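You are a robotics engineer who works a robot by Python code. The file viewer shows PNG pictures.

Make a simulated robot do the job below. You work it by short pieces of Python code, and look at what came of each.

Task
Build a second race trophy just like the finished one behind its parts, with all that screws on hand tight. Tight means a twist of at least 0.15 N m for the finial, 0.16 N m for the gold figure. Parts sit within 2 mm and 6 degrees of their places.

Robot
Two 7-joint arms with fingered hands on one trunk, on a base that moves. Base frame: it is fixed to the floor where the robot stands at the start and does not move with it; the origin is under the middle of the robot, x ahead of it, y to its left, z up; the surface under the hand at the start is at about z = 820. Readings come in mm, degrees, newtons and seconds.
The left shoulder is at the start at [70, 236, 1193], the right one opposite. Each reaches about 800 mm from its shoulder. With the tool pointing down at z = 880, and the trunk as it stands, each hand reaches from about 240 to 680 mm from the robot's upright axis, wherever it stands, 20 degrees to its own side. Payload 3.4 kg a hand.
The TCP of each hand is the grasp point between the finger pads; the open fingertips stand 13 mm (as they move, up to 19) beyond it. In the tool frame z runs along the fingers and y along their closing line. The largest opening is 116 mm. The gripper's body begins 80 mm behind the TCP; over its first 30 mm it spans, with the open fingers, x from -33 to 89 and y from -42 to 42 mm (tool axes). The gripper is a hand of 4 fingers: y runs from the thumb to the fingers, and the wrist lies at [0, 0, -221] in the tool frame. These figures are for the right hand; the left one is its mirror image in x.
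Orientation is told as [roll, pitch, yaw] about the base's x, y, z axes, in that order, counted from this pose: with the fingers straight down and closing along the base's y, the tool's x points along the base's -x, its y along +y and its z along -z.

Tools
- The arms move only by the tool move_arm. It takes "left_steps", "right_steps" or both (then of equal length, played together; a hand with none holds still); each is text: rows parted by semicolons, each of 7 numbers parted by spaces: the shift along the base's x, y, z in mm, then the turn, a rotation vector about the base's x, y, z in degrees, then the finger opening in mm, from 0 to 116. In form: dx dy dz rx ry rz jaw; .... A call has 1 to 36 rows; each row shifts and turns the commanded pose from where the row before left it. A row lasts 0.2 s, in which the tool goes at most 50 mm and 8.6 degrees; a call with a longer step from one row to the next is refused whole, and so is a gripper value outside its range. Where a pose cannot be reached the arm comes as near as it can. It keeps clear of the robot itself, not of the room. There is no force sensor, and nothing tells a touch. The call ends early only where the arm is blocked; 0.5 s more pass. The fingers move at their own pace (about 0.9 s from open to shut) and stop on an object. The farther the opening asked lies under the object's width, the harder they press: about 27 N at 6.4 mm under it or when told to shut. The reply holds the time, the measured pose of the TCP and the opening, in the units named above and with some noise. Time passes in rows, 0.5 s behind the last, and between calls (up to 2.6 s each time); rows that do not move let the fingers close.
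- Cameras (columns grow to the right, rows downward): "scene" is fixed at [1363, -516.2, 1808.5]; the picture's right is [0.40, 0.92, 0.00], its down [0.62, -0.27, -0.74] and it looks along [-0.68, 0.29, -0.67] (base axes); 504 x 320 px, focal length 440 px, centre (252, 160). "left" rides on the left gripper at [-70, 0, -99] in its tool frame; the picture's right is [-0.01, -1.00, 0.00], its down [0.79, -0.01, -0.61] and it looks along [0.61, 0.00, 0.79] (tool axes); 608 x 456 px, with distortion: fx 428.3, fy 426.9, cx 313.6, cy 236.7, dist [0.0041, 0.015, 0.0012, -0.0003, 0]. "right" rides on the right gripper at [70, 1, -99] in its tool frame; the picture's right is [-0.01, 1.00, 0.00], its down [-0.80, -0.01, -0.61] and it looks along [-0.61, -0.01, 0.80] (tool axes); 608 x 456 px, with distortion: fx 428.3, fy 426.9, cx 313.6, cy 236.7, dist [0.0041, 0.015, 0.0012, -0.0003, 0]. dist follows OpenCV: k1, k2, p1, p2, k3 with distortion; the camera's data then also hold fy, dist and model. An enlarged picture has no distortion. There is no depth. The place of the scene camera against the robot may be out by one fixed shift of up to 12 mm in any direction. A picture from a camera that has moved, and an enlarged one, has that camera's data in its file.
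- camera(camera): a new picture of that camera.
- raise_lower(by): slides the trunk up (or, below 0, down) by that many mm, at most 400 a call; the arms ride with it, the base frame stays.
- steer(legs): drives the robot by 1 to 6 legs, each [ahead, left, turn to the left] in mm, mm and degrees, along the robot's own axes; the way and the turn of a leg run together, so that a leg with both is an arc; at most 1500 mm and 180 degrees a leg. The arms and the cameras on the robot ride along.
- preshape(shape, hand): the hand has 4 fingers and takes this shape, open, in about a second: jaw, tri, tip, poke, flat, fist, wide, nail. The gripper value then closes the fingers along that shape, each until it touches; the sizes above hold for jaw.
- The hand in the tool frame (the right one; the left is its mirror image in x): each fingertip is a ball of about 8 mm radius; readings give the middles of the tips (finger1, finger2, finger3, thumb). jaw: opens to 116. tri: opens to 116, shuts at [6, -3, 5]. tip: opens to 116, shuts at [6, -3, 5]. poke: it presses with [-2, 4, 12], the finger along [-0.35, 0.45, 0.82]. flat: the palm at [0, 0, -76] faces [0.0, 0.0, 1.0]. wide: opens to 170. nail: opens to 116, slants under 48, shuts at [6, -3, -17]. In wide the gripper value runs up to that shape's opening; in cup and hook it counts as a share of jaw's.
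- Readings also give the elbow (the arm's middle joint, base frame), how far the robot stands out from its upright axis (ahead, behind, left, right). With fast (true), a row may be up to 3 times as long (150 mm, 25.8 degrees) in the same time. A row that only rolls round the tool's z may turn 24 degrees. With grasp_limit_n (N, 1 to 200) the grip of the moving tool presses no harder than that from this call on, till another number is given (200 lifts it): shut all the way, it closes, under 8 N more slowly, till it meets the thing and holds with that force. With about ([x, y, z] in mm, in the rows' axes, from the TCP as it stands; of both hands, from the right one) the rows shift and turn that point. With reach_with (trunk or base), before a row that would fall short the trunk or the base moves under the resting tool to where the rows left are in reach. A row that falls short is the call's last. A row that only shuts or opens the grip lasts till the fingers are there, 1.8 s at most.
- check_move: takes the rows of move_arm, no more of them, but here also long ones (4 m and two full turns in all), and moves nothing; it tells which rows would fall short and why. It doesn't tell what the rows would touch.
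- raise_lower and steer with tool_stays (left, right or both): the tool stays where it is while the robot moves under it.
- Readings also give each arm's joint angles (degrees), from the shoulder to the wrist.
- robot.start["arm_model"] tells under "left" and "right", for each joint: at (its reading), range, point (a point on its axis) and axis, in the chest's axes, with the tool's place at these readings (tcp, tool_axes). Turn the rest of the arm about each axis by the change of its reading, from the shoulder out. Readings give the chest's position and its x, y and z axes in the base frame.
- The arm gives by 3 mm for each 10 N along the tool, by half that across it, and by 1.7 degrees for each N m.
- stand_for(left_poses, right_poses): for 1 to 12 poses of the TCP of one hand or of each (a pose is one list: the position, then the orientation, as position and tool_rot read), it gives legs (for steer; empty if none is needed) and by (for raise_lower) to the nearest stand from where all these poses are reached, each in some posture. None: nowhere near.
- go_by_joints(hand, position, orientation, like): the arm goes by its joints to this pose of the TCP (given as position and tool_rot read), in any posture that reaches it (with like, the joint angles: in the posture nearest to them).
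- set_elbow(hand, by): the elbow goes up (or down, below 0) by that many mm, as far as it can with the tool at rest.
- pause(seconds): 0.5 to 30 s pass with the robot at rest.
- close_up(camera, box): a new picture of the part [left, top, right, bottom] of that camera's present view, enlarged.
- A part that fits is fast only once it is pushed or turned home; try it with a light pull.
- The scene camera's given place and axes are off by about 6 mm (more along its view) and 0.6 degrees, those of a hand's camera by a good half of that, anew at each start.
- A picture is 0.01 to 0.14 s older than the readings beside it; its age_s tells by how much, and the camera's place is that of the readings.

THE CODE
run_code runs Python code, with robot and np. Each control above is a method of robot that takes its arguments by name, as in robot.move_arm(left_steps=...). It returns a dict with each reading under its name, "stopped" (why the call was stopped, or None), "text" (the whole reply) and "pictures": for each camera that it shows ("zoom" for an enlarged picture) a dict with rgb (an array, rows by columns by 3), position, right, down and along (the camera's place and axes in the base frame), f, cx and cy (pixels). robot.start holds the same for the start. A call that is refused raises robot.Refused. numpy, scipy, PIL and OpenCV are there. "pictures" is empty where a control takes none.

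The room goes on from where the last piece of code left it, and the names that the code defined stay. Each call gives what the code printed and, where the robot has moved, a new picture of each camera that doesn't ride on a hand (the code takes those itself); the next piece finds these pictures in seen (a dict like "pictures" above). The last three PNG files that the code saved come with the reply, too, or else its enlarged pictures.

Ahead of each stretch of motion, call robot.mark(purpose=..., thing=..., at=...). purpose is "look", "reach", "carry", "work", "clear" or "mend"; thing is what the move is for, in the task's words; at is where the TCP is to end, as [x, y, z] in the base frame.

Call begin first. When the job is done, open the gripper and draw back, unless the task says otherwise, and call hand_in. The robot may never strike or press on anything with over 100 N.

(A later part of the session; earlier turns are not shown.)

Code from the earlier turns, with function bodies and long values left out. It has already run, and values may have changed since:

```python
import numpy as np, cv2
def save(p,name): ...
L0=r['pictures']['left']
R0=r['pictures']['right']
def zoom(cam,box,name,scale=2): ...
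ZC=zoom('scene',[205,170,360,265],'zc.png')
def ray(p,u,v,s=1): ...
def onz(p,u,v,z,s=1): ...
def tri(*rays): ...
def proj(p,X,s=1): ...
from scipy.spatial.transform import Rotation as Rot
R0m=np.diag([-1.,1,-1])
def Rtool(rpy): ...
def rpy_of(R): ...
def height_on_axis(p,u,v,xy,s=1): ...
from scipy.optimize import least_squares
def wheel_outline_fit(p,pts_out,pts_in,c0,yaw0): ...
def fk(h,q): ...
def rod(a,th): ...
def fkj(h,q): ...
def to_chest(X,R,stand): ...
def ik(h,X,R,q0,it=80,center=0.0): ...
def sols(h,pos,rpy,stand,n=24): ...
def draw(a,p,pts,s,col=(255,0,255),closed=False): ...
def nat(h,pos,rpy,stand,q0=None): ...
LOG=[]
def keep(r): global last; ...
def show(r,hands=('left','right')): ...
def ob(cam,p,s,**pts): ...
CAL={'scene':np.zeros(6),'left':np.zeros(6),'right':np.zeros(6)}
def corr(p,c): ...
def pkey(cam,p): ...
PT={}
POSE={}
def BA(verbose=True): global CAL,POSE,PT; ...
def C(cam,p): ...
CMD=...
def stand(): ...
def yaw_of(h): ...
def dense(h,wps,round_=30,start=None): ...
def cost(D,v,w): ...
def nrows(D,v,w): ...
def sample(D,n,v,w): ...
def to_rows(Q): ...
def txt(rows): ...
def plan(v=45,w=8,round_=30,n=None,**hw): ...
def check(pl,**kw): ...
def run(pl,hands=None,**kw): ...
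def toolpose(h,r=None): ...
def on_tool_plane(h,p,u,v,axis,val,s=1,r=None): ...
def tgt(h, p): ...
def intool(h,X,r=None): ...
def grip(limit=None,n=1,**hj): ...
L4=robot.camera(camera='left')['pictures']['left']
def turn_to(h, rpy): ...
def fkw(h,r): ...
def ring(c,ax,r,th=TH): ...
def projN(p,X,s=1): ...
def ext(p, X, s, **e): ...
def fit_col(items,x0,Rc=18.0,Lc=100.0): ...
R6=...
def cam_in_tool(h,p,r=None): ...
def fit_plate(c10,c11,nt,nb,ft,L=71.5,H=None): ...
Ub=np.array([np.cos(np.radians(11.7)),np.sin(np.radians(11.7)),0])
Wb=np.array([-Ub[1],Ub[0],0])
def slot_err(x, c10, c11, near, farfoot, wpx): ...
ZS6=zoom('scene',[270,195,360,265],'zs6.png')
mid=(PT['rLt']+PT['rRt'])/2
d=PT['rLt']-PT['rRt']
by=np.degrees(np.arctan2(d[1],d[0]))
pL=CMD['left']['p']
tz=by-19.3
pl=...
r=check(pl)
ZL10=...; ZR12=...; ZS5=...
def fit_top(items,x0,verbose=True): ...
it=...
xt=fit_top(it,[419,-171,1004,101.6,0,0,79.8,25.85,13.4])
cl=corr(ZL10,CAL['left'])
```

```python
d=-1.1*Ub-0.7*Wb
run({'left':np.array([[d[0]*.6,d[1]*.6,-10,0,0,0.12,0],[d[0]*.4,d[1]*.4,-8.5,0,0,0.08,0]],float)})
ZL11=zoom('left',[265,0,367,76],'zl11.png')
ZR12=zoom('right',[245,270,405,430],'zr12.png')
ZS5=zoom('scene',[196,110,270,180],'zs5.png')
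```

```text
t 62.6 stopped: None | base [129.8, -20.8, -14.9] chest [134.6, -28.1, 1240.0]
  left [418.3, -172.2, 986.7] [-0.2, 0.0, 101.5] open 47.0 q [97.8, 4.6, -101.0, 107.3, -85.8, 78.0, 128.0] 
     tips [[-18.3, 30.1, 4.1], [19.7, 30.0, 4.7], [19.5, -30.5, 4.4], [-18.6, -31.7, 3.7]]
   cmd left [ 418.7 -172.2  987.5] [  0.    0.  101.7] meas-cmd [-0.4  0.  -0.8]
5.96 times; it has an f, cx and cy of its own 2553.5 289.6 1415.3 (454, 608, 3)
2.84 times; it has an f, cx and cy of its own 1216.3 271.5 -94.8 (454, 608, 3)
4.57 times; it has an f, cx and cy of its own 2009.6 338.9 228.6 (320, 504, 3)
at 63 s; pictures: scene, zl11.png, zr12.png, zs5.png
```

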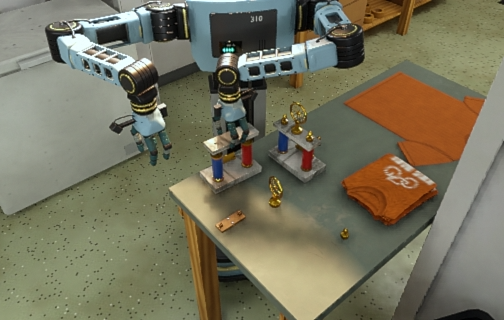

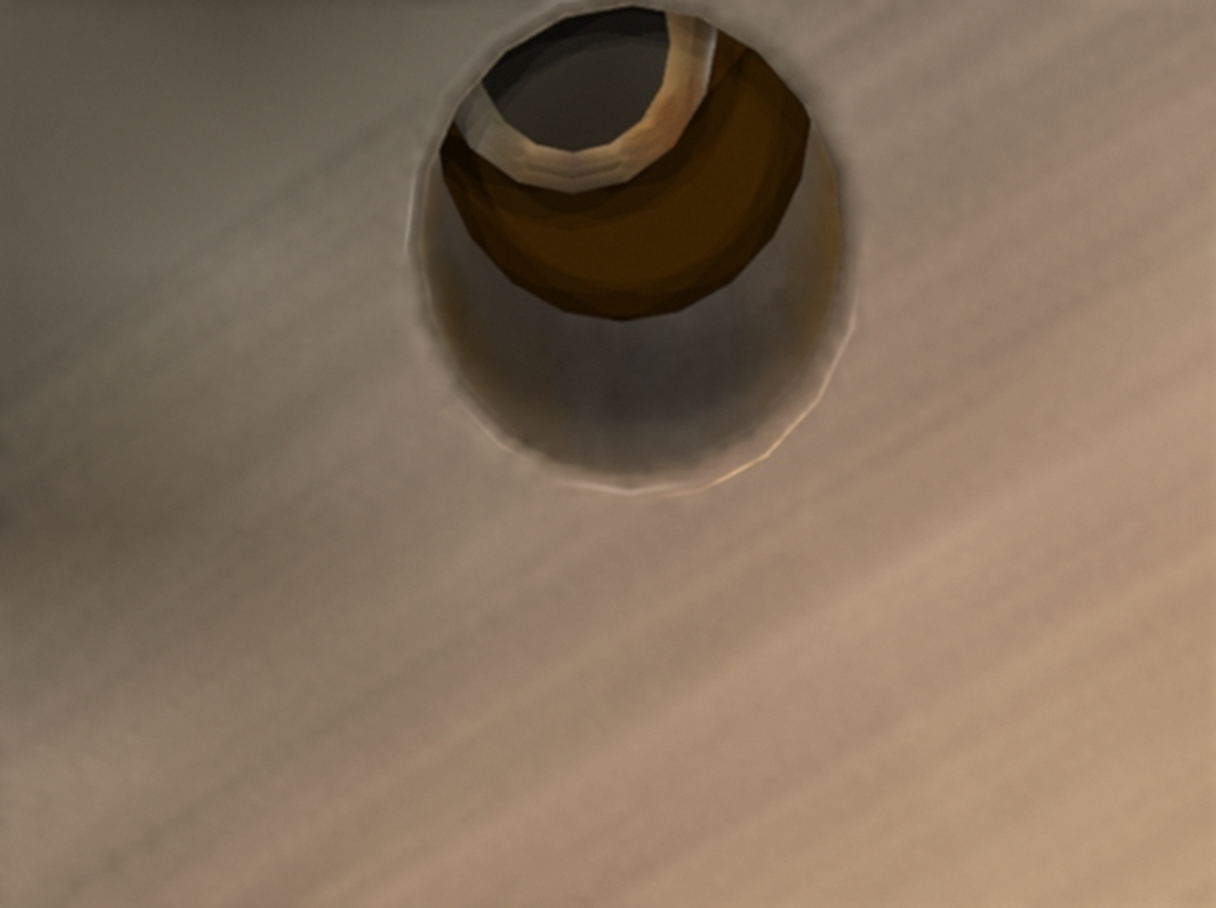

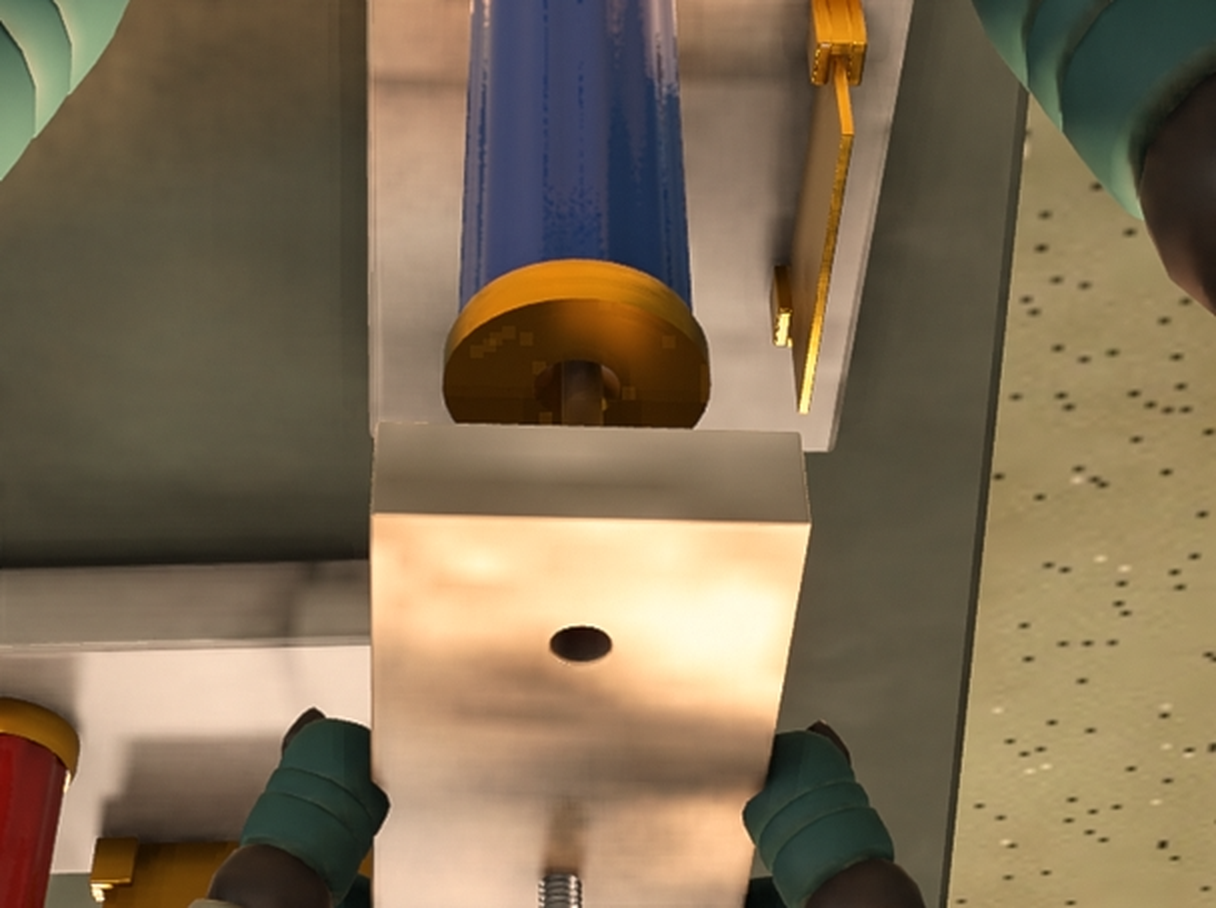

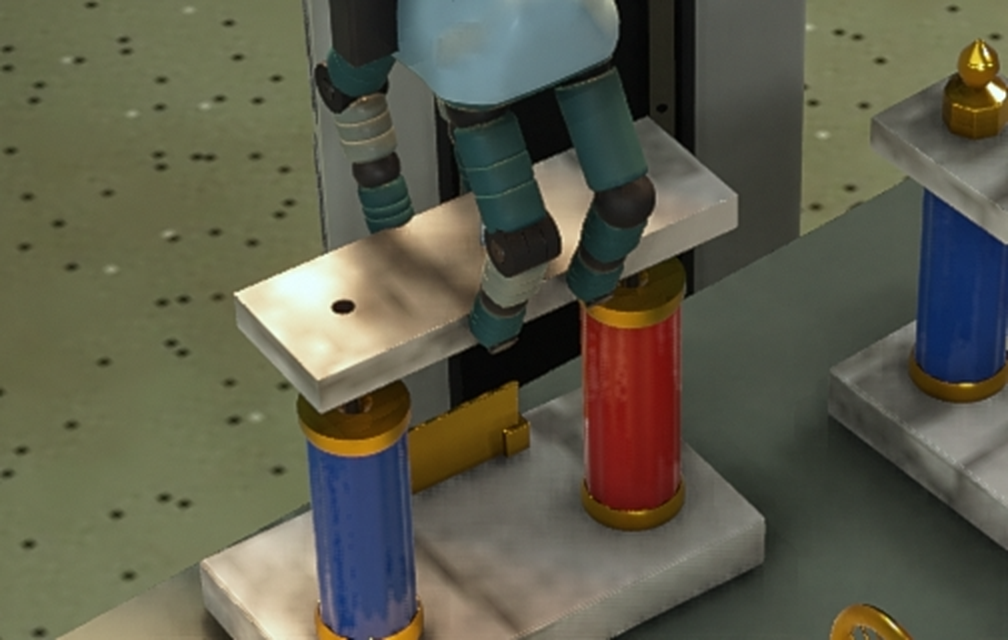

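```python
it=[(C('scene',ZS5),2,0.7,dict(RF=(234,294),RB=(321,380),LB=(738,195),LF=(650,119),RBb=(322,413),LBb=(738,226),hR=(343,306))),
    (C('right',ZR12),2,1,{k:(u+4,v-0.5) for k,(u,v) in dict(RB=(371,513),RF=(811,523),RBb=(376,422),RFb=(802,433),hR=(581,643.5)).items()})]
xt=fit_top(it,xt)
cl=corr(ZL11,CAL['left']); ht=onz(cl,632,248,xt[2],2); rt=onz(cl,573,50,968.9,2); e=rt-ht; print('L by left cam',e@Ub,e@Wb, 'hole dia',np.linalg.norm(onz(cl,422,248,xt[2],2)-onz(cl,843,248,xt[2],2)), 'bottom edge',np.linalg.norm((onz(cl,623,320,xt[2]-13.4,2)-ht)[:2]))
```

```text
top [ 418.97 -171.35  983.6   101.36   -0.29   -0.5    79.85   25.87   13.27] rms 0.18 0.45
  rod-hole R u 0.34 w -0.03 z -1.17
  rod-hole L u -0.11 w -0.16 z -1.7
L by left cam -0.9076655943929183 1.035286976566114 hole dia 7.623924521332183 bottom edge 3.7289289299960857
at 63 s; pictures: none, as the robot has not moved
```

```python
d=-0.35*Ub+0.55*Wb
run({'left':np.array([[d[0],d[1],0,0,0,0.45,0],[0,0,-1.5,0,0,0,0],[0,0,-2,0,0,0,0],[0,0,-2.5,0,0,0,0],[0,0,-1.5,0,0,0,0]],float)})
ZL10=zoom('left',[130,0,500,380],'zl10.png')
ZL11=zoom('left',[265,0,367,76],'zl11.png')
ZR12=zoom('right',[245,270,405,430],'zr12.png')
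```

```text
t 64.0 stopped: None | base [129.8, -20.8, -14.9] chest [134.6, -28.0, 1239.9]
  left [417.3, -171.4, 978.9] [-0.2, -0.2, 101.9] open 47.0 q [97.2, 4.5, -101.8, 107.5, -86.5, 77.4, 128.8] 
     tips [[-18.3, 30.1, 4.1], [19.7, 30.0, 4.7], [19.5, -30.5, 4.4], [-18.6, -31.7, 3.7]]
   cmd left [ 418.3 -171.8  980. ] [  0.    0.  102.2] meas-cmd [-1.   0.4 -1.1]
1.19 times; it has an f, cx and cy of its own 511.0 302.1 283.1 (454, 608, 3)
5.96 times; it has an f, cx and cy of its own 2553.5 289.6 1415.3 (454, 608, 3)
2.84 times; it has an f, cx and cy of its own 1216.3 271.5 -94.8 (454, 608, 3)
at 64 s; pictures: scene, zl10.png, zl11.png, zr12.png
```

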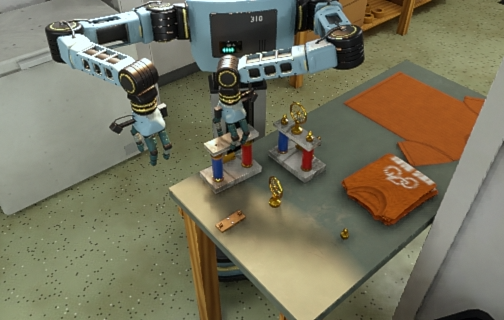

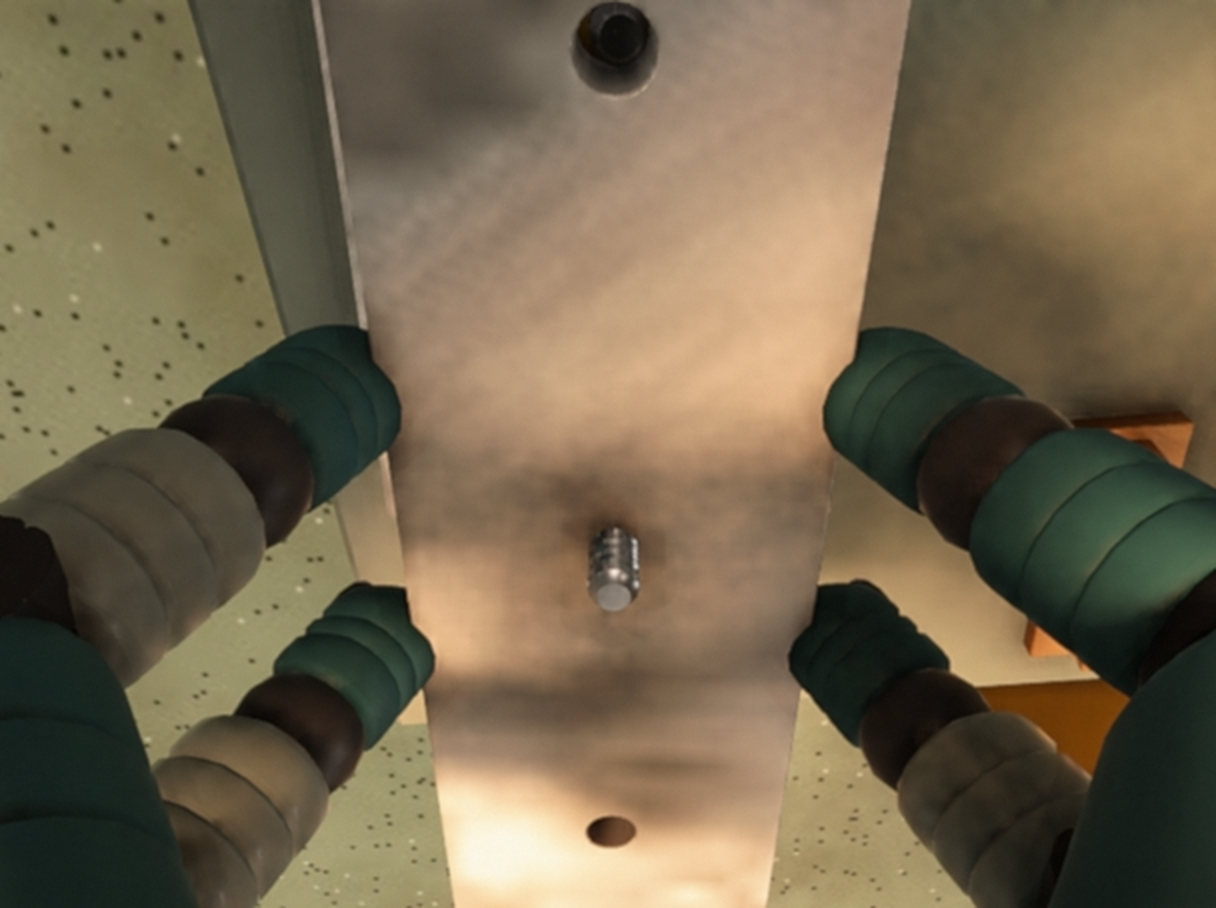

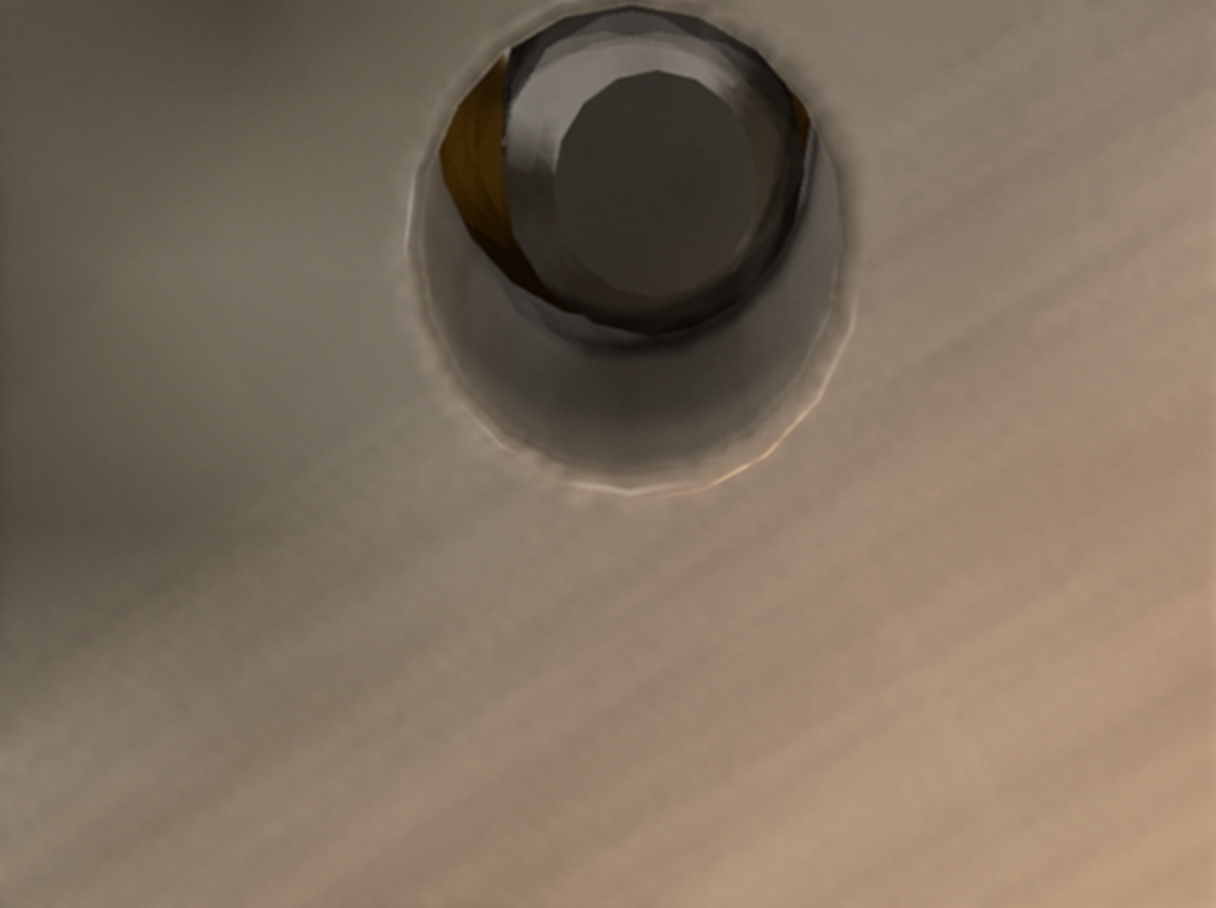

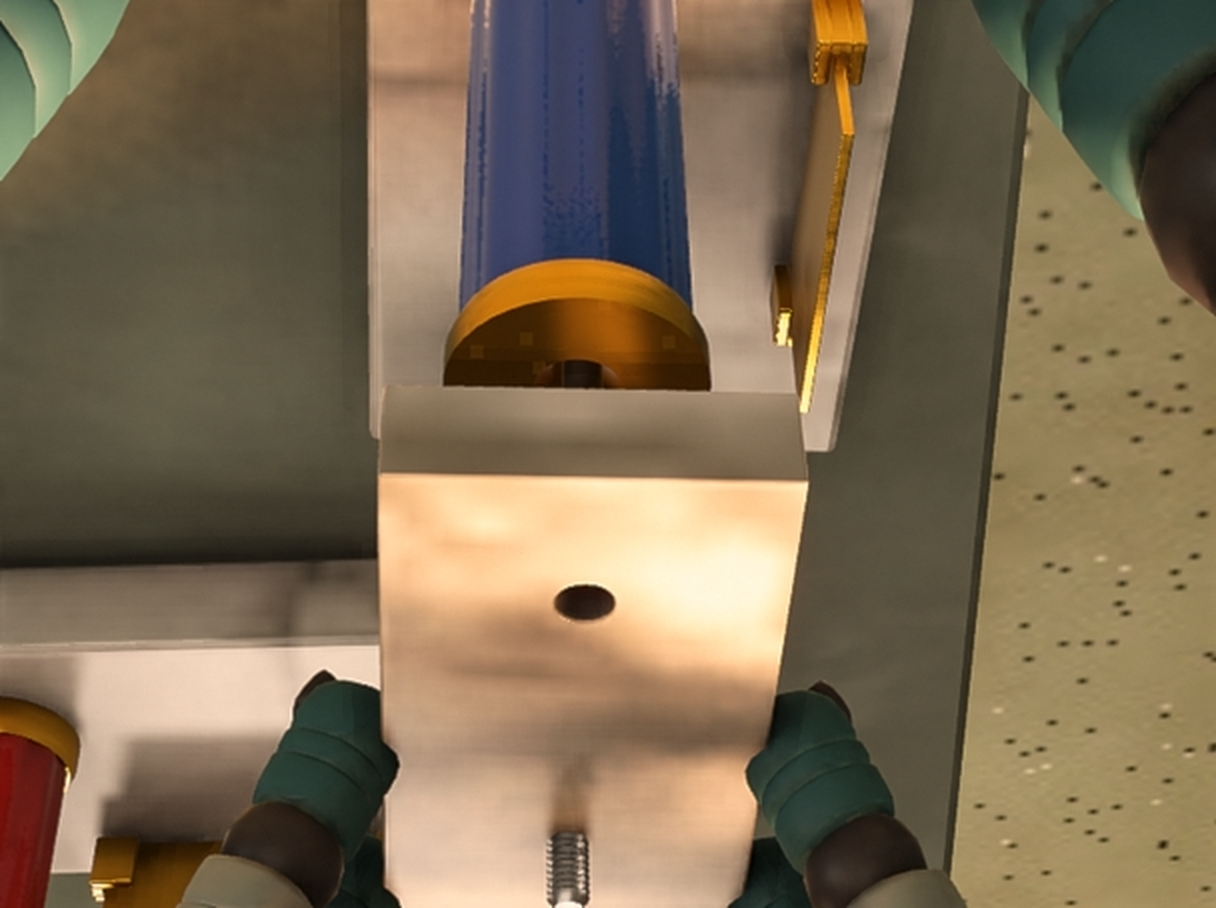

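```python
d=0.3*Ub
robot.mark(purpose='carry',thing='top plate',at=[419,-171,959])
run({'left':np.array([[d[0],d[1],-3,0,0,0,0],[0,0,-5,0,0,0,0],[0,0,-6,0,0,0,0],[0,0,-4,0,0,0,0],[0,0,-2.3,0,0,0,0]],float)})
ZL10=zoom('left',[130,0,500,380],'zl10.png')
ZR12=zoom('right',[245,270,405,430],'zr12.png')
ZS5=zoom('scene',[196,120,270,190],'zs5.png')
```

```text
t 65.3 stopped: None | base [129.8, -20.8, -14.9] chest [134.6, -28.0, 1240.0]
  left [417.1, -171.3, 959.0] [-0.2, -0.2, 101.9] open 47.0 q [95.4, 3.8, -104.0, 106.7, -88.8, 75.6, 129.0] 
     tips [[-18.3, 30.1, 4.1], [19.7, 30.0, 4.7], [19.5, -30.5, 4.4], [-18.6, -31.7, 3.7]]
   cmd left [ 418.6 -171.7  959.7] [  0.    0.  102.2] meas-cmd [-1.5  0.4 -0.7]
1.19 times; it has an f, cx and cy of its own 511.0 302.1 283.1 (454, 608, 3)
2.84 times; it has an f, cx and cy of its own 1216.3 271.5 -94.8 (454, 608, 3)
4.57 times; it has an f, cx and cy of its own 2009.6 338.9 182.9 (320, 504, 3)
at 65 s; pictures: scene, zl10.png, zr12.png, zs5.png
```

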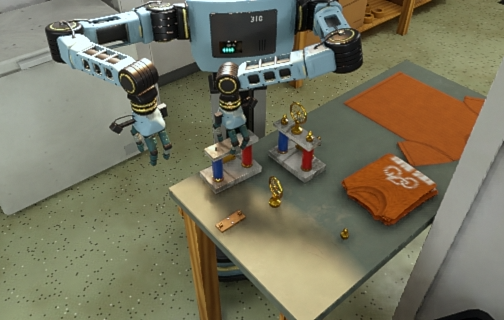

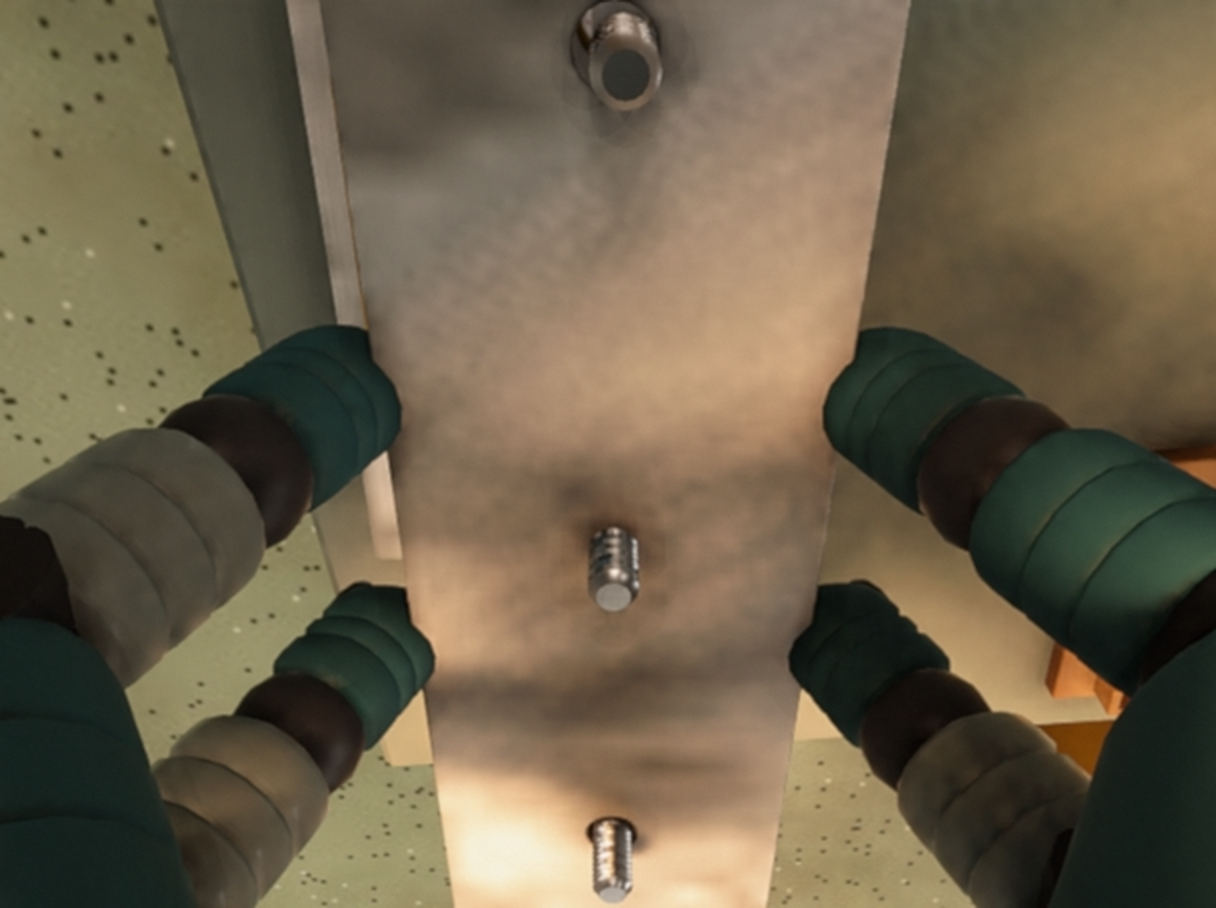

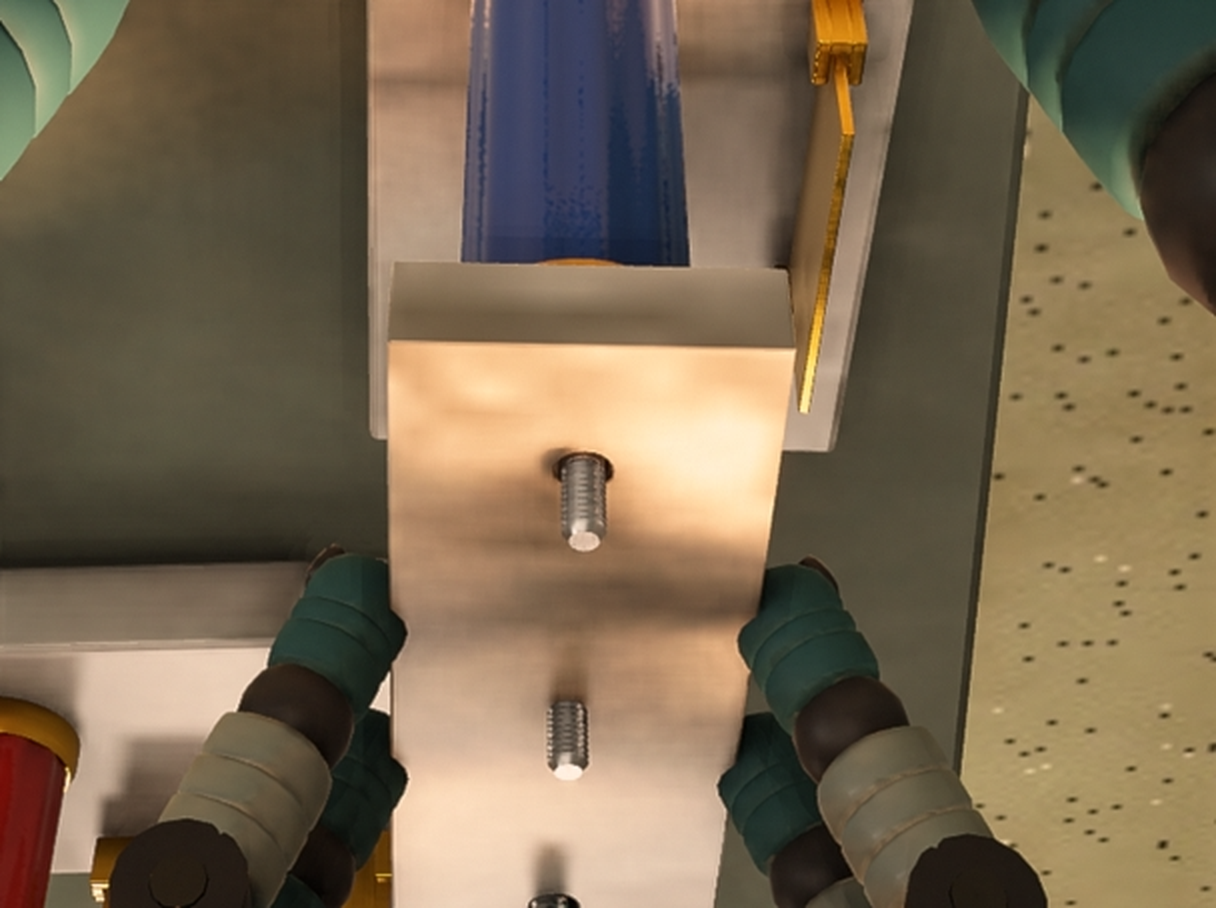

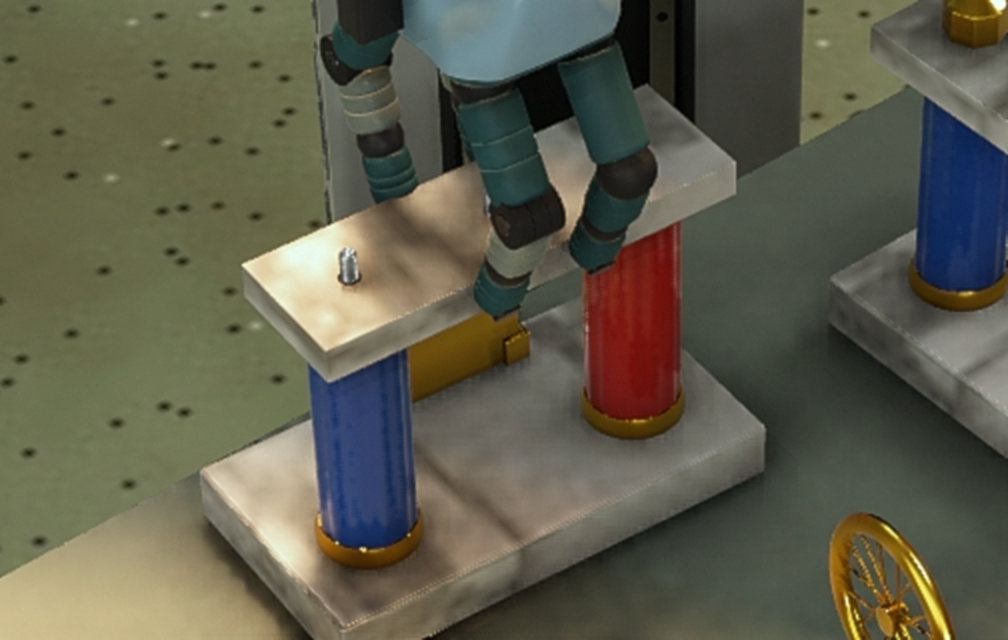

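```python
it=[(C('scene',ZS5),2,0.7,dict(RF=(243,266),RB=(329,351),LB=(736,164),LF=(647,86),RBb=(330,381),LBb=(736,193))),
    (C('right',ZR12),2,1,{k:(u+3,v-0.5) for k,(u,v) in dict(RB=(388,340),RF=(795,349),RBb=(394,262),RFb=(788,270)).items()})]
xt=fit_top(it,xt); print(PT['mtFB'],PT['mbFB'],PT['bBR'])
```

```text
top [ 417.16 -170.45  956.2   102.27   -0.08   -0.04   79.84   25.74   13.15] rms 0.14 0.3
  rod-hole R u 1.18 w -1.24 z 25.91
  rod-hole L u 2.47 w -1.37 z 25.77
[530.18  30.64 956.89] [537.95  23.98 843.39] [ 471.02 -248.21  843.5 ]
at 65 s; pictures: none, as the robot has not moved
```

```python
f2=onz(C('scene',ZC),909,446,819.6,2); f2b=onz(C('scene',ZS6),787,309,853,2); print(f2,f2b)
robot.mark(purpose='clear',thing='top plate',at=[418,-172,1010])
grip(left=70)
pL=CMD['left']['p']
pl=plan(v=45,left=[(pL+[0,0,60],0,70),([640,-46,1015],0,100),([f2b[0],f2b[1],915],0,116)],round_=[30,70])
r=check(pl); print((np.cumsum(pl['left'][:,:3],0)+pL).round(0))
if 'fall short' not in r['text']:
    robot.mark(purpose='reach',thing='finial',at=[766,26,835])
    run(pl)
    r=show(robot.preshape(shape='tri',hand='left'),('left',))
    L8=robot.camera(camera='left')['pictures']['left']; save(L8,'l8.png')
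    ZS6=zoom('scene',[300,160,390,250],'zs6.png')
```

```text
[767.57  26.09 819.6 ] [765.49  25.63 853.  ]
t 66.5 stopped: None | base [129.8, -20.8, -14.9] chest [133.9, -27.4, 1238.5]
  left [416.6, -170.8, 959.1] [-0.3, -0.2, 101.9] open 69.8 q [95.5, 3.9, -104.0, 106.8, -88.8, 75.6, 129.1] 
     tips [[-19.2, 43.5, 4.6], [19.4, 43.3, 5.8], [19.4, -42.8, 5.2], [-18.0, -42.4, 5.3]]
   cmd left [ 418.6 -171.7  959.7] [  0.    0.  102.2] meas-cmd [-2.   0.9 -0.6]
{'left': 13} every row is in reach
left fingertips at the last pose, as now bent (base frame): [[719.0, 36.0, 909.0], [727.0, -2.0, 909.0], [811.0, 17.0, 909.0], [803.0, 53.0, 909.0]]
[[ 419. -172.  980.]
 [ 430. -165. 1016.]
 [ 465. -145. 1019.]
 [ 501. -125. 1018.]
 [ 537. -105. 1017.]
 [ 572.  -84. 1016.]
 [ 608.  -64. 1013.]
 [ 642.  -45. 1003.]
 [ 674.  -26.  986.]
 [ 704.   -9.  964.]
 [ 733.    7.  941.]
 [ 755.   20.  923.]
 [ 765.   26.  915.]]
t 70.3 stopped: None | base [129.8, -20.8, -14.9] chest [134.8, -26.2, 1238.6]
  left [765.6, 25.3, 913.5] [-0.1, 0.0, 102.4] open 115.3 q [85.2, 26.6, -102.4, 56.2, -85.4, 75.3, 56.9] 
     tips [[-19.0, 66.5, 5.0], [19.6, 66.0, 5.3], [18.8, -65.5, 3.8], [-17.9, -66.2, 5.7]]
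   cmd left [765.5  25.6 915. ] [  0.    0.  102.2] meas-cmd [ 0.1 -0.3 -1.5]
t 71.2 stopped: None | base [129.8, -20.8, -14.9] chest [134.8, -26.1, 1238.6]
  left [765.6, 25.3, 913.4] [-0.1, 0.0, 102.4] open 115.3 q [85.2, 26.6, -102.4, 56.2, -85.4, 75.3, 56.9] 
     tips [[-19.0, 66.5, 5.0], [19.6, 66.0, 5.3], [18.8, -65.5, 3.8], [-17.9, -66.2, 5.7]]
3.56 times; it has an f, cx and cy of its own 1563.0 -78.7 0.0 (320, 504, 3)
at 71 s; pictures: scene, l8.png, zs6.png
```

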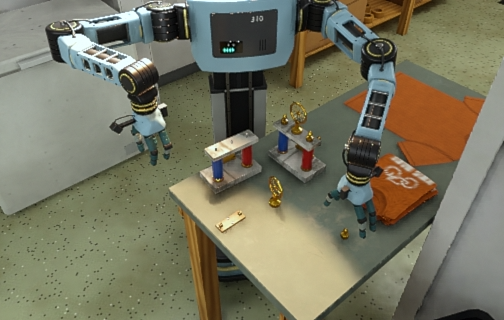

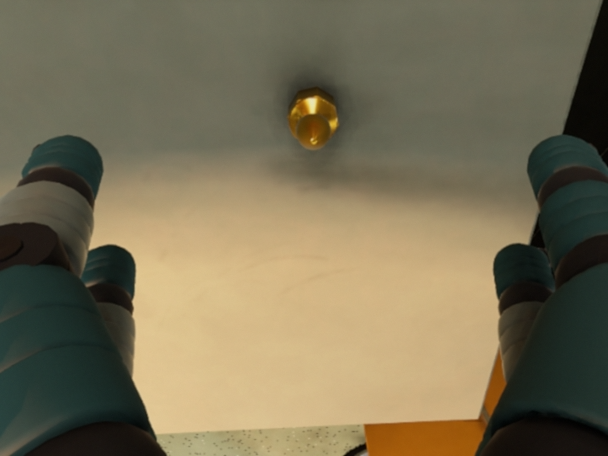

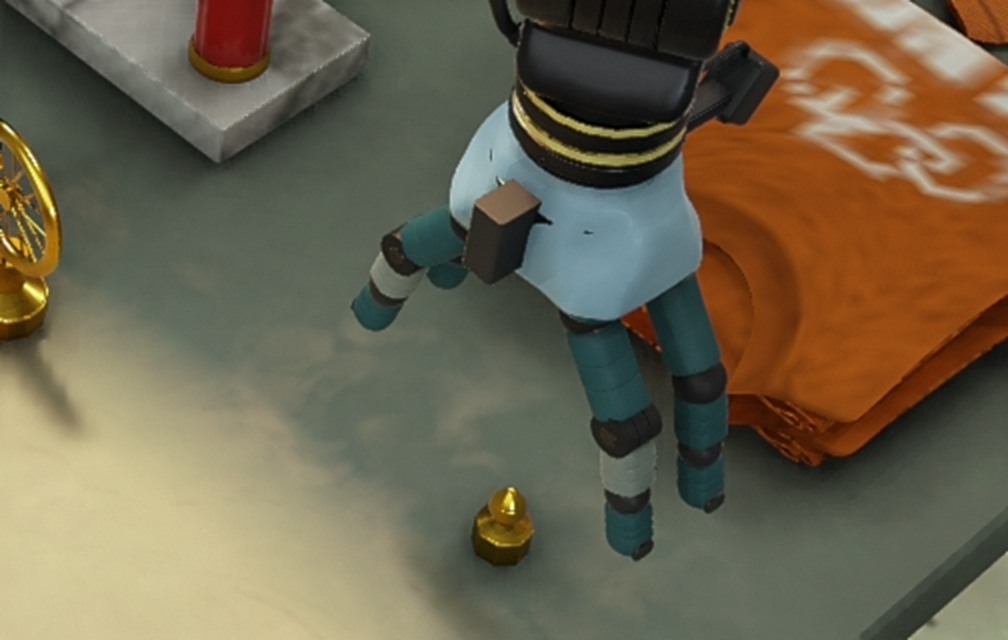

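```python
ZL12=zoom('left',[264,80,366,157],'zl12.png')
run({'left':np.array([[0,0,-8,0,0,0,90],[0,0,-10,0,0,0,64],[0,0,-8,0,0,0,42],[0,0,-4,0,0,0,36]],float)})
L9=robot.camera(camera='left')['pictures']['left']; save(L9,'l9.png')
print(last['left_shape'])
```

```text
5.88 times; it has an f, cx and cy of its own 2517.5 295.5 924.5 (454, 608, 3)
t 72.6 stopped: None | base [129.8, -20.8, -14.9] chest [134.8, -26.2, 1238.6]
  left [763.9, 25.1, 883.8] [-0.1, 0.0, 102.4] open 39.6 q [82.0, 24.9, -102.9, 53.1, -86.1, 72.5, 55.8] 
     tips [[-18.2, 27.9, 5.2], [18.9, 28.9, 5.0], [18.7, -28.8, 4.9], [-17.7, -27.8, 4.6]]
   cmd left [765.5  25.6 885. ] [  0.    0.  102.2] meas-cmd [-1.6 -0.5 -1.2]
tri
at 73 s; pictures: scene, zl12.png, l9.png
```

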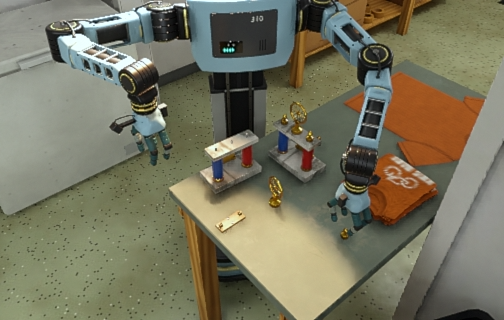

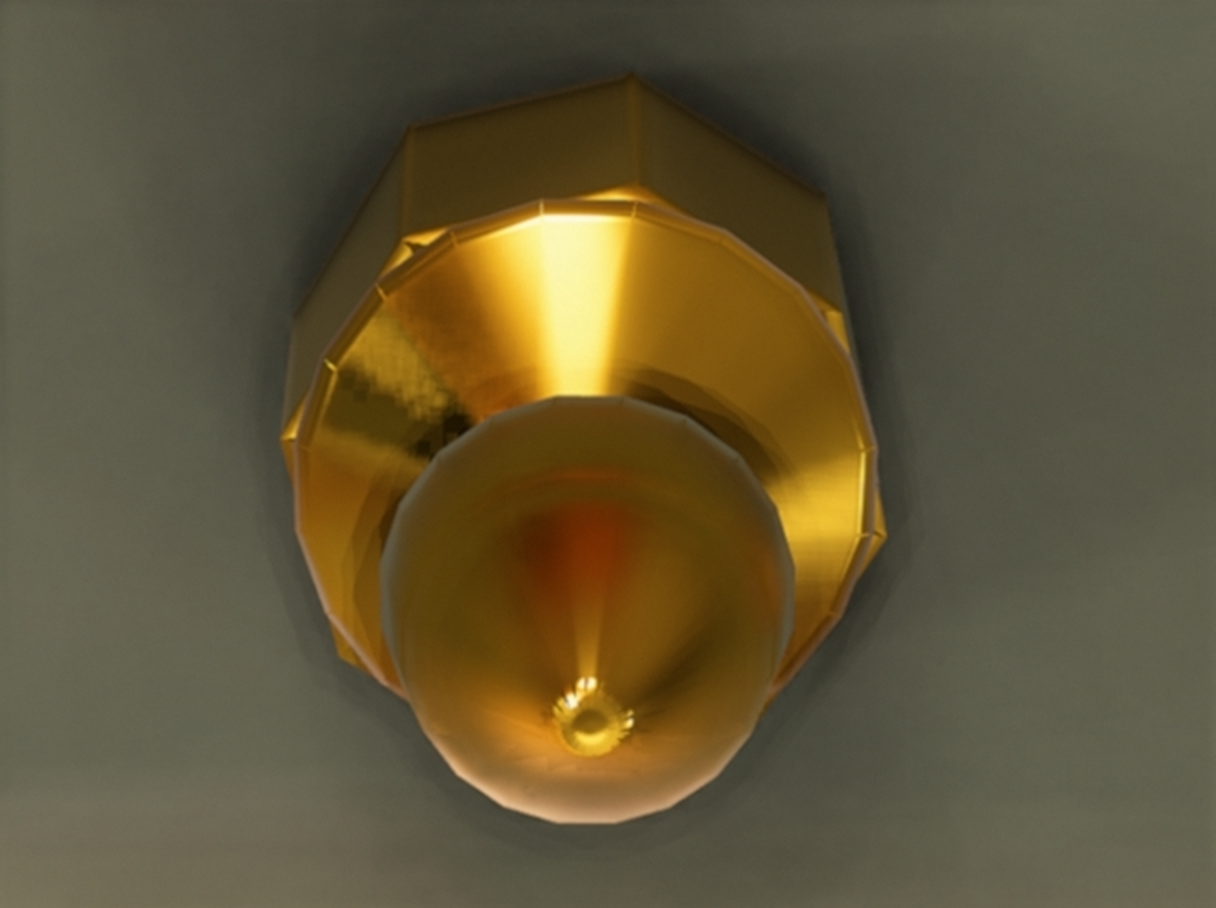

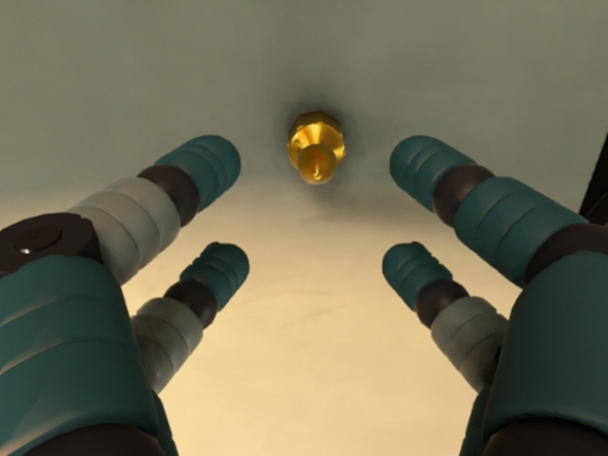

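```python
ZL13=zoom('left',[264,104,376,192],'zl13.png')
def fit_oct(items,x0,n=8,fixz=None,R=None,H=None):
    # items: (picture,scale,[(u,v,level)]) corners; level 0 bottom, 1 top of prism
    def res(x):
        out=[]
        for p,s,pts in items:
            for u,v,lv in pts:
                if lv=='tip': X=np.array([[x[0],x[1],x[2]+x[6]]])
                else:
                    a=np.radians(x[3])+np.arange(n)*2*np.pi/n; X=np.c_[x[0]+x[4]*np.cos(a),x[1]+x[4]*np.sin(a),np.full(n,x[2]+lv*x[5])]
                uv,z=projN(p,X,s); i=np.argmin(np.linalg.norm(uv-[u,v],axis=1)); out+=list((uv[i]-[u,v])/s/p['f']*z[i])
        out+=[(x[2]-fixz)*1 if fixz else 0,(x[4]-R)*20 if R else 0,(x[5]-H)*5 if H else (x[5]-13)*0.01,(x[6]-33.5)*0.01]
        return out
    best=None
    for a0 in np.arange(0,360/n,360/n/4):
        x=np.array(x0,float); x[3]=a0; r=least_squares(res,x)
        if best is None or r.cost<best.cost: best=r
    print('oct xyz,corner angle,R,H,tipH',best.x.round(2),'rms',np.sqrt(np.mean(best.fun**2)).round(3)); return best.x
pts12=[(632,73,0),(408,127,0),(826,193,0),(293,318,0),(634,183,1),(403,240,1),(280,437,1),(886,535,1),(340,655,1),(593,724,'tip')]
xo=fit_oct([(corr(ZL12,CAL['left']),2,pts12)],[765,26,820,0,11.9,13,33.5],fixz=819.7)
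```

```text
5.14 times; it has an f, cx and cy of its own 2203.1 270.9 685.2 (454, 608, 3)
oct xyz,corner angle,R,H,tipH [764.29  25.89 819.7   47.91  11.46  12.44  33.39] rms 0.044
at 73 s; pictures: zl13.png
```

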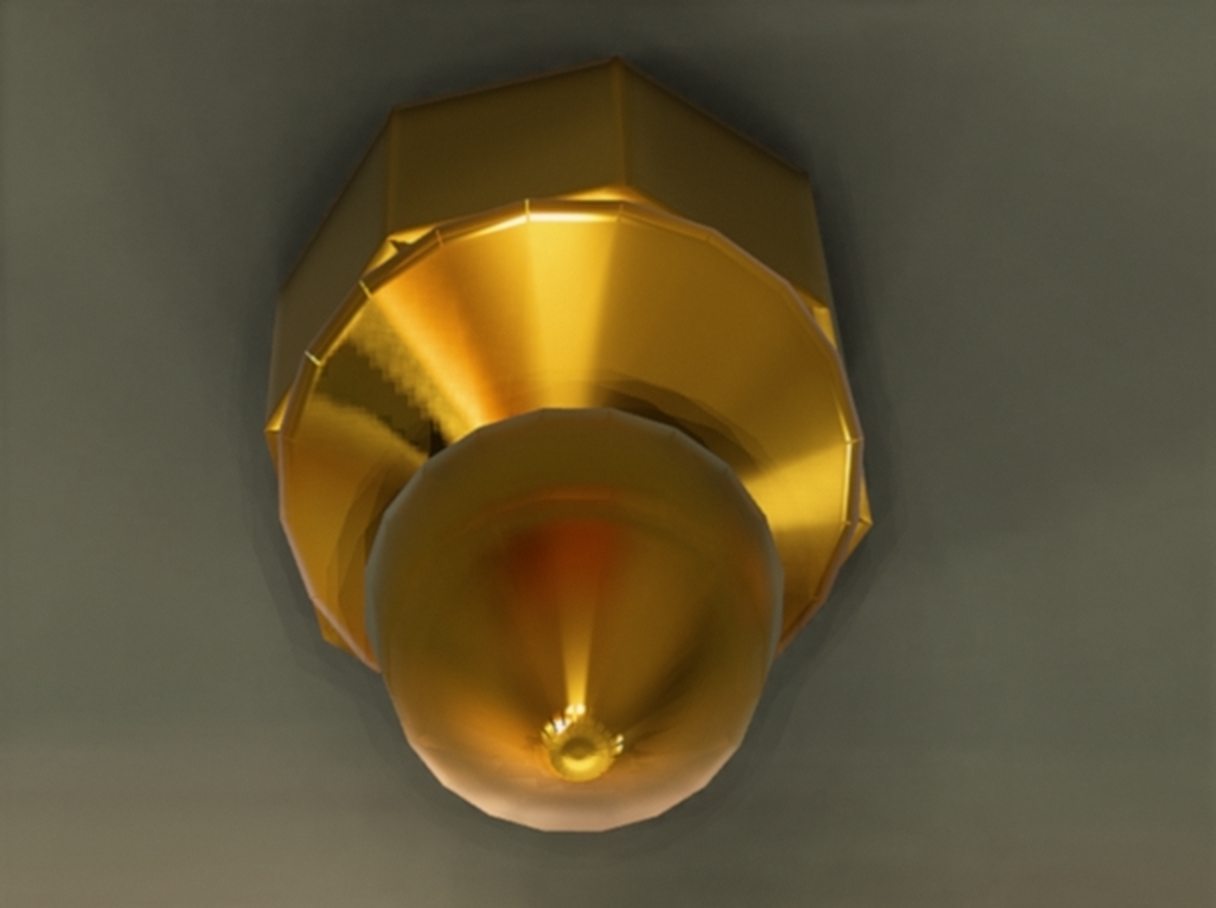

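```python
CALT={'left':CAL['left']+np.array([-1.35,1.9,1.45,0,0,0]),'right':CAL['right']+np.array([1.6,0,0,0,0,0])}
def CT(h,p):  # picture in a tool-fixed frame with z up: X=-tool x, Y=tool y, Z=-tool z (the yaw-0 pose at the origin)
    P,R=toolpose(h); q=dict(corr(p,CALT[h])); M=R0m@R.T
    q['position']=M@(q['position']-P)
    for k in('right','down','along'): q[k]=M@q[k]
    return q
pts13=[(618,57,0),(391,109,0),(809,173,0),(279,295,0),(624,182,1),(387,237,1),(265,431,1),(873,524,1),(325,640,1),(582,750,'tip')]
ct=CT('left',ZL13); print(ct['position'])
xo=fit_oct([(ct,2,pts13)],[0,0,-64,0,11.46,12.44,33.4],R=11.46,H=12.44)
xo2=fit_oct([(ct,2,pts13)],[0,0,-64,0,11.46,12.44,33.4],fixz=-64.5)
print([onz(CT('left',L9),u,v,-5) for u,v in((241,162),(390,162),(249,266),(382,265))])
```

```text
[ 70.64   1.39 100.79]
oct xyz,corner angle,R,H,tipH [ -1.42  -0.81 -62.02  -9.33  11.46  12.44  33.09] rms 0.041
oct xyz,corner angle,R,H,tipH [ -2.53  -0.85 -64.5   35.68  11.64  12.57  33.56] rms 0.041
[array([16.5 , 20.43, -5.  ]), array([ 16.35, -20.31,  -5.  ]), array([-21.15,  21.66,  -5.  ]), array([-20.99, -21.71,  -5.  ])]
at 73 s; pictures: none, as the robot has not moved
```

```python
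def mount(h,p,r):
    P,R=toolpose(h,r); M=R0m@R.T
    return dict(position=M@(np.array(p['position'])-P),**{k:M@np.array(p[k]) for k in('right','down','along')})
MOUNT={'left':mount('left',L0,robot.start),'right':mount('right',R0,robot.start)}
print(MOUNT); print(mount('left',L4,LOG[5]),mount('left',L9,last))
CALT={'left':CAL['left'].copy(),'right':CAL['right'].copy()}
def CT(h,p):
    q=dict(p); q.update(MOUNT[h]); return corr(q,CALT[h])
print('left',CT('left',L9)['position'],[onz(CT('left',L9),u,v,-5) for u,v in((241,162),(390,162),(249,266),(382,265))])
print('right',CT('right',R6)['position'],[onz(CT('right',R6),u,v,-5) for u,v in((265.5,160),(361,160),(274.5,263),(354,263))])
```

```text
{'left': {'position': array([70.1 ,  1.52, 98.7 ]), 'right': array([ 0.01, -1.  , -0.  ]), 'down': array([-0.79, -0.01,  0.61]), 'along': array([-0.61, -0.01, -0.79])}, 'right': {'position': array([-69.33,   2.45,  99.02]), 'right': array([ 0.01,  1.  , -0.  ]), 'down': array([ 0.8 , -0.01,  0.6 ]), 'along': array([ 0.6 , -0.01, -0.8 ])}}
{'position': array([70.08, -0.03, 98.42]), 'right': array([ 0.01, -1.  ,  0.  ]), 'down': array([-0.8 , -0.01,  0.61]), 'along': array([-0.61, -0.01, -0.8 ])} {'position': array([ 70.02,  -0.72, 100.2 ]), 'right': array([ 0.01, -1.  , -0.  ]), 'down': array([-0.79, -0.01,  0.61]), 'along': array([-0.61, -0.  , -0.79])}
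left [73.12  2.31 99.29] [array([19.65, 21.02, -5.  ]), array([ 19.59, -19.15,  -5.  ]), array([-17.49,  22.17,  -5.  ]), array([-17.24, -20.6 ,  -5.  ])]
right [-73.37   2.21 101.95] [array([-18.89, -12.15,  -5.  ]), array([-18.76,  14.21,  -5.  ]), array([ 18.7 , -12.03,  -5.  ]), array([18.78, 14.11, -5.  ])]
at 73 s; pictures: none, as the robot has not moved
```

```python
CAMPOS={'left':np.array([72.5,1.45,100.0]),'right':np.array([-73.4,1.18,102.0])}
def CT(h,p):
    q=dict(p); q.update(MOUNT[h]); q=corr(q,CALT[h]); q['position']=CAMPOS[h].copy(); return q
ct=CT('left',ZL13)
xo=fit_oct([(ct,2,pts13)],[0,0,-64,0,11.46,12.44,33.4],fixz=-64.3)
def Rz(a): return Rot.from_euler('z',a,degrees=True).as_matrix()
yaw=yaw_of('left'); turn=((xo[3]+22.5)+22.5)%45-22.5; print('turn',turn)
F=CMD['left']['p']+Rz(yaw)@xo[:3]; print(F)
goal=F-Rz(yaw+turn)@[18.7,0,0]; goal[2]=840.5; print(goal)
pl=plan(v=16,w=6,left=[(np.r_[goal[:2],868],turn,38),(goal,turn,33)],round_=8)
check(pl); run(pl)
ZL13=zoom('left',[224,95,408,235],'zl13.png')
ZS6=zoom('scene',[315,205,385,250],'zs6.png')
```

```text
oct xyz,corner angle,R,H,tipH [ -0.32  -0.86 -64.3   35.79  11.58  12.48  33.34] rms 0.041
turn 13.29198434687126
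[766.4  25.5 820.7]
[774.44   8.62 840.5 ]
{'left': 6} every row is in reach
left fingertips at the last pose, as now bent (base frame): [[740.0, 14.0, 835.0], [755.0, -21.0, 835.0], [808.0, 4.0, 835.0], [791.0, 37.0, 835.0]]
t 75.1 stopped: None | base [129.8, -20.8, -14.9] chest [134.8, -26.3, 1238.6]
  left [774.2, 8.4, 838.9] [0.2, 0.2, 115.5] open 32.1 q [75.6, 14.2, -102.2, 34.7, -85.0, 69.4, 61.5] 
     tips [[-18.9, 25.4, 4.6], [18.9, 24.3, 4.5], [19.1, -24.0, 5.1], [-18.3, -23.7, 5.5]]
   cmd left [774.4   8.6 840.5] [  0.    0.  115.4] meas-cmd [-0.2 -0.2 -1.6]
3.23 times; it has an f, cx and cy of its own 1384.7 296.1 459.7 (454, 608, 3)
7.11 times; it has an f, cx and cy of its own 3126.0 -444.9 -320.0 (320, 504, 3)
at 75 s; pictures: scene, zl13.png, zs6.png
```

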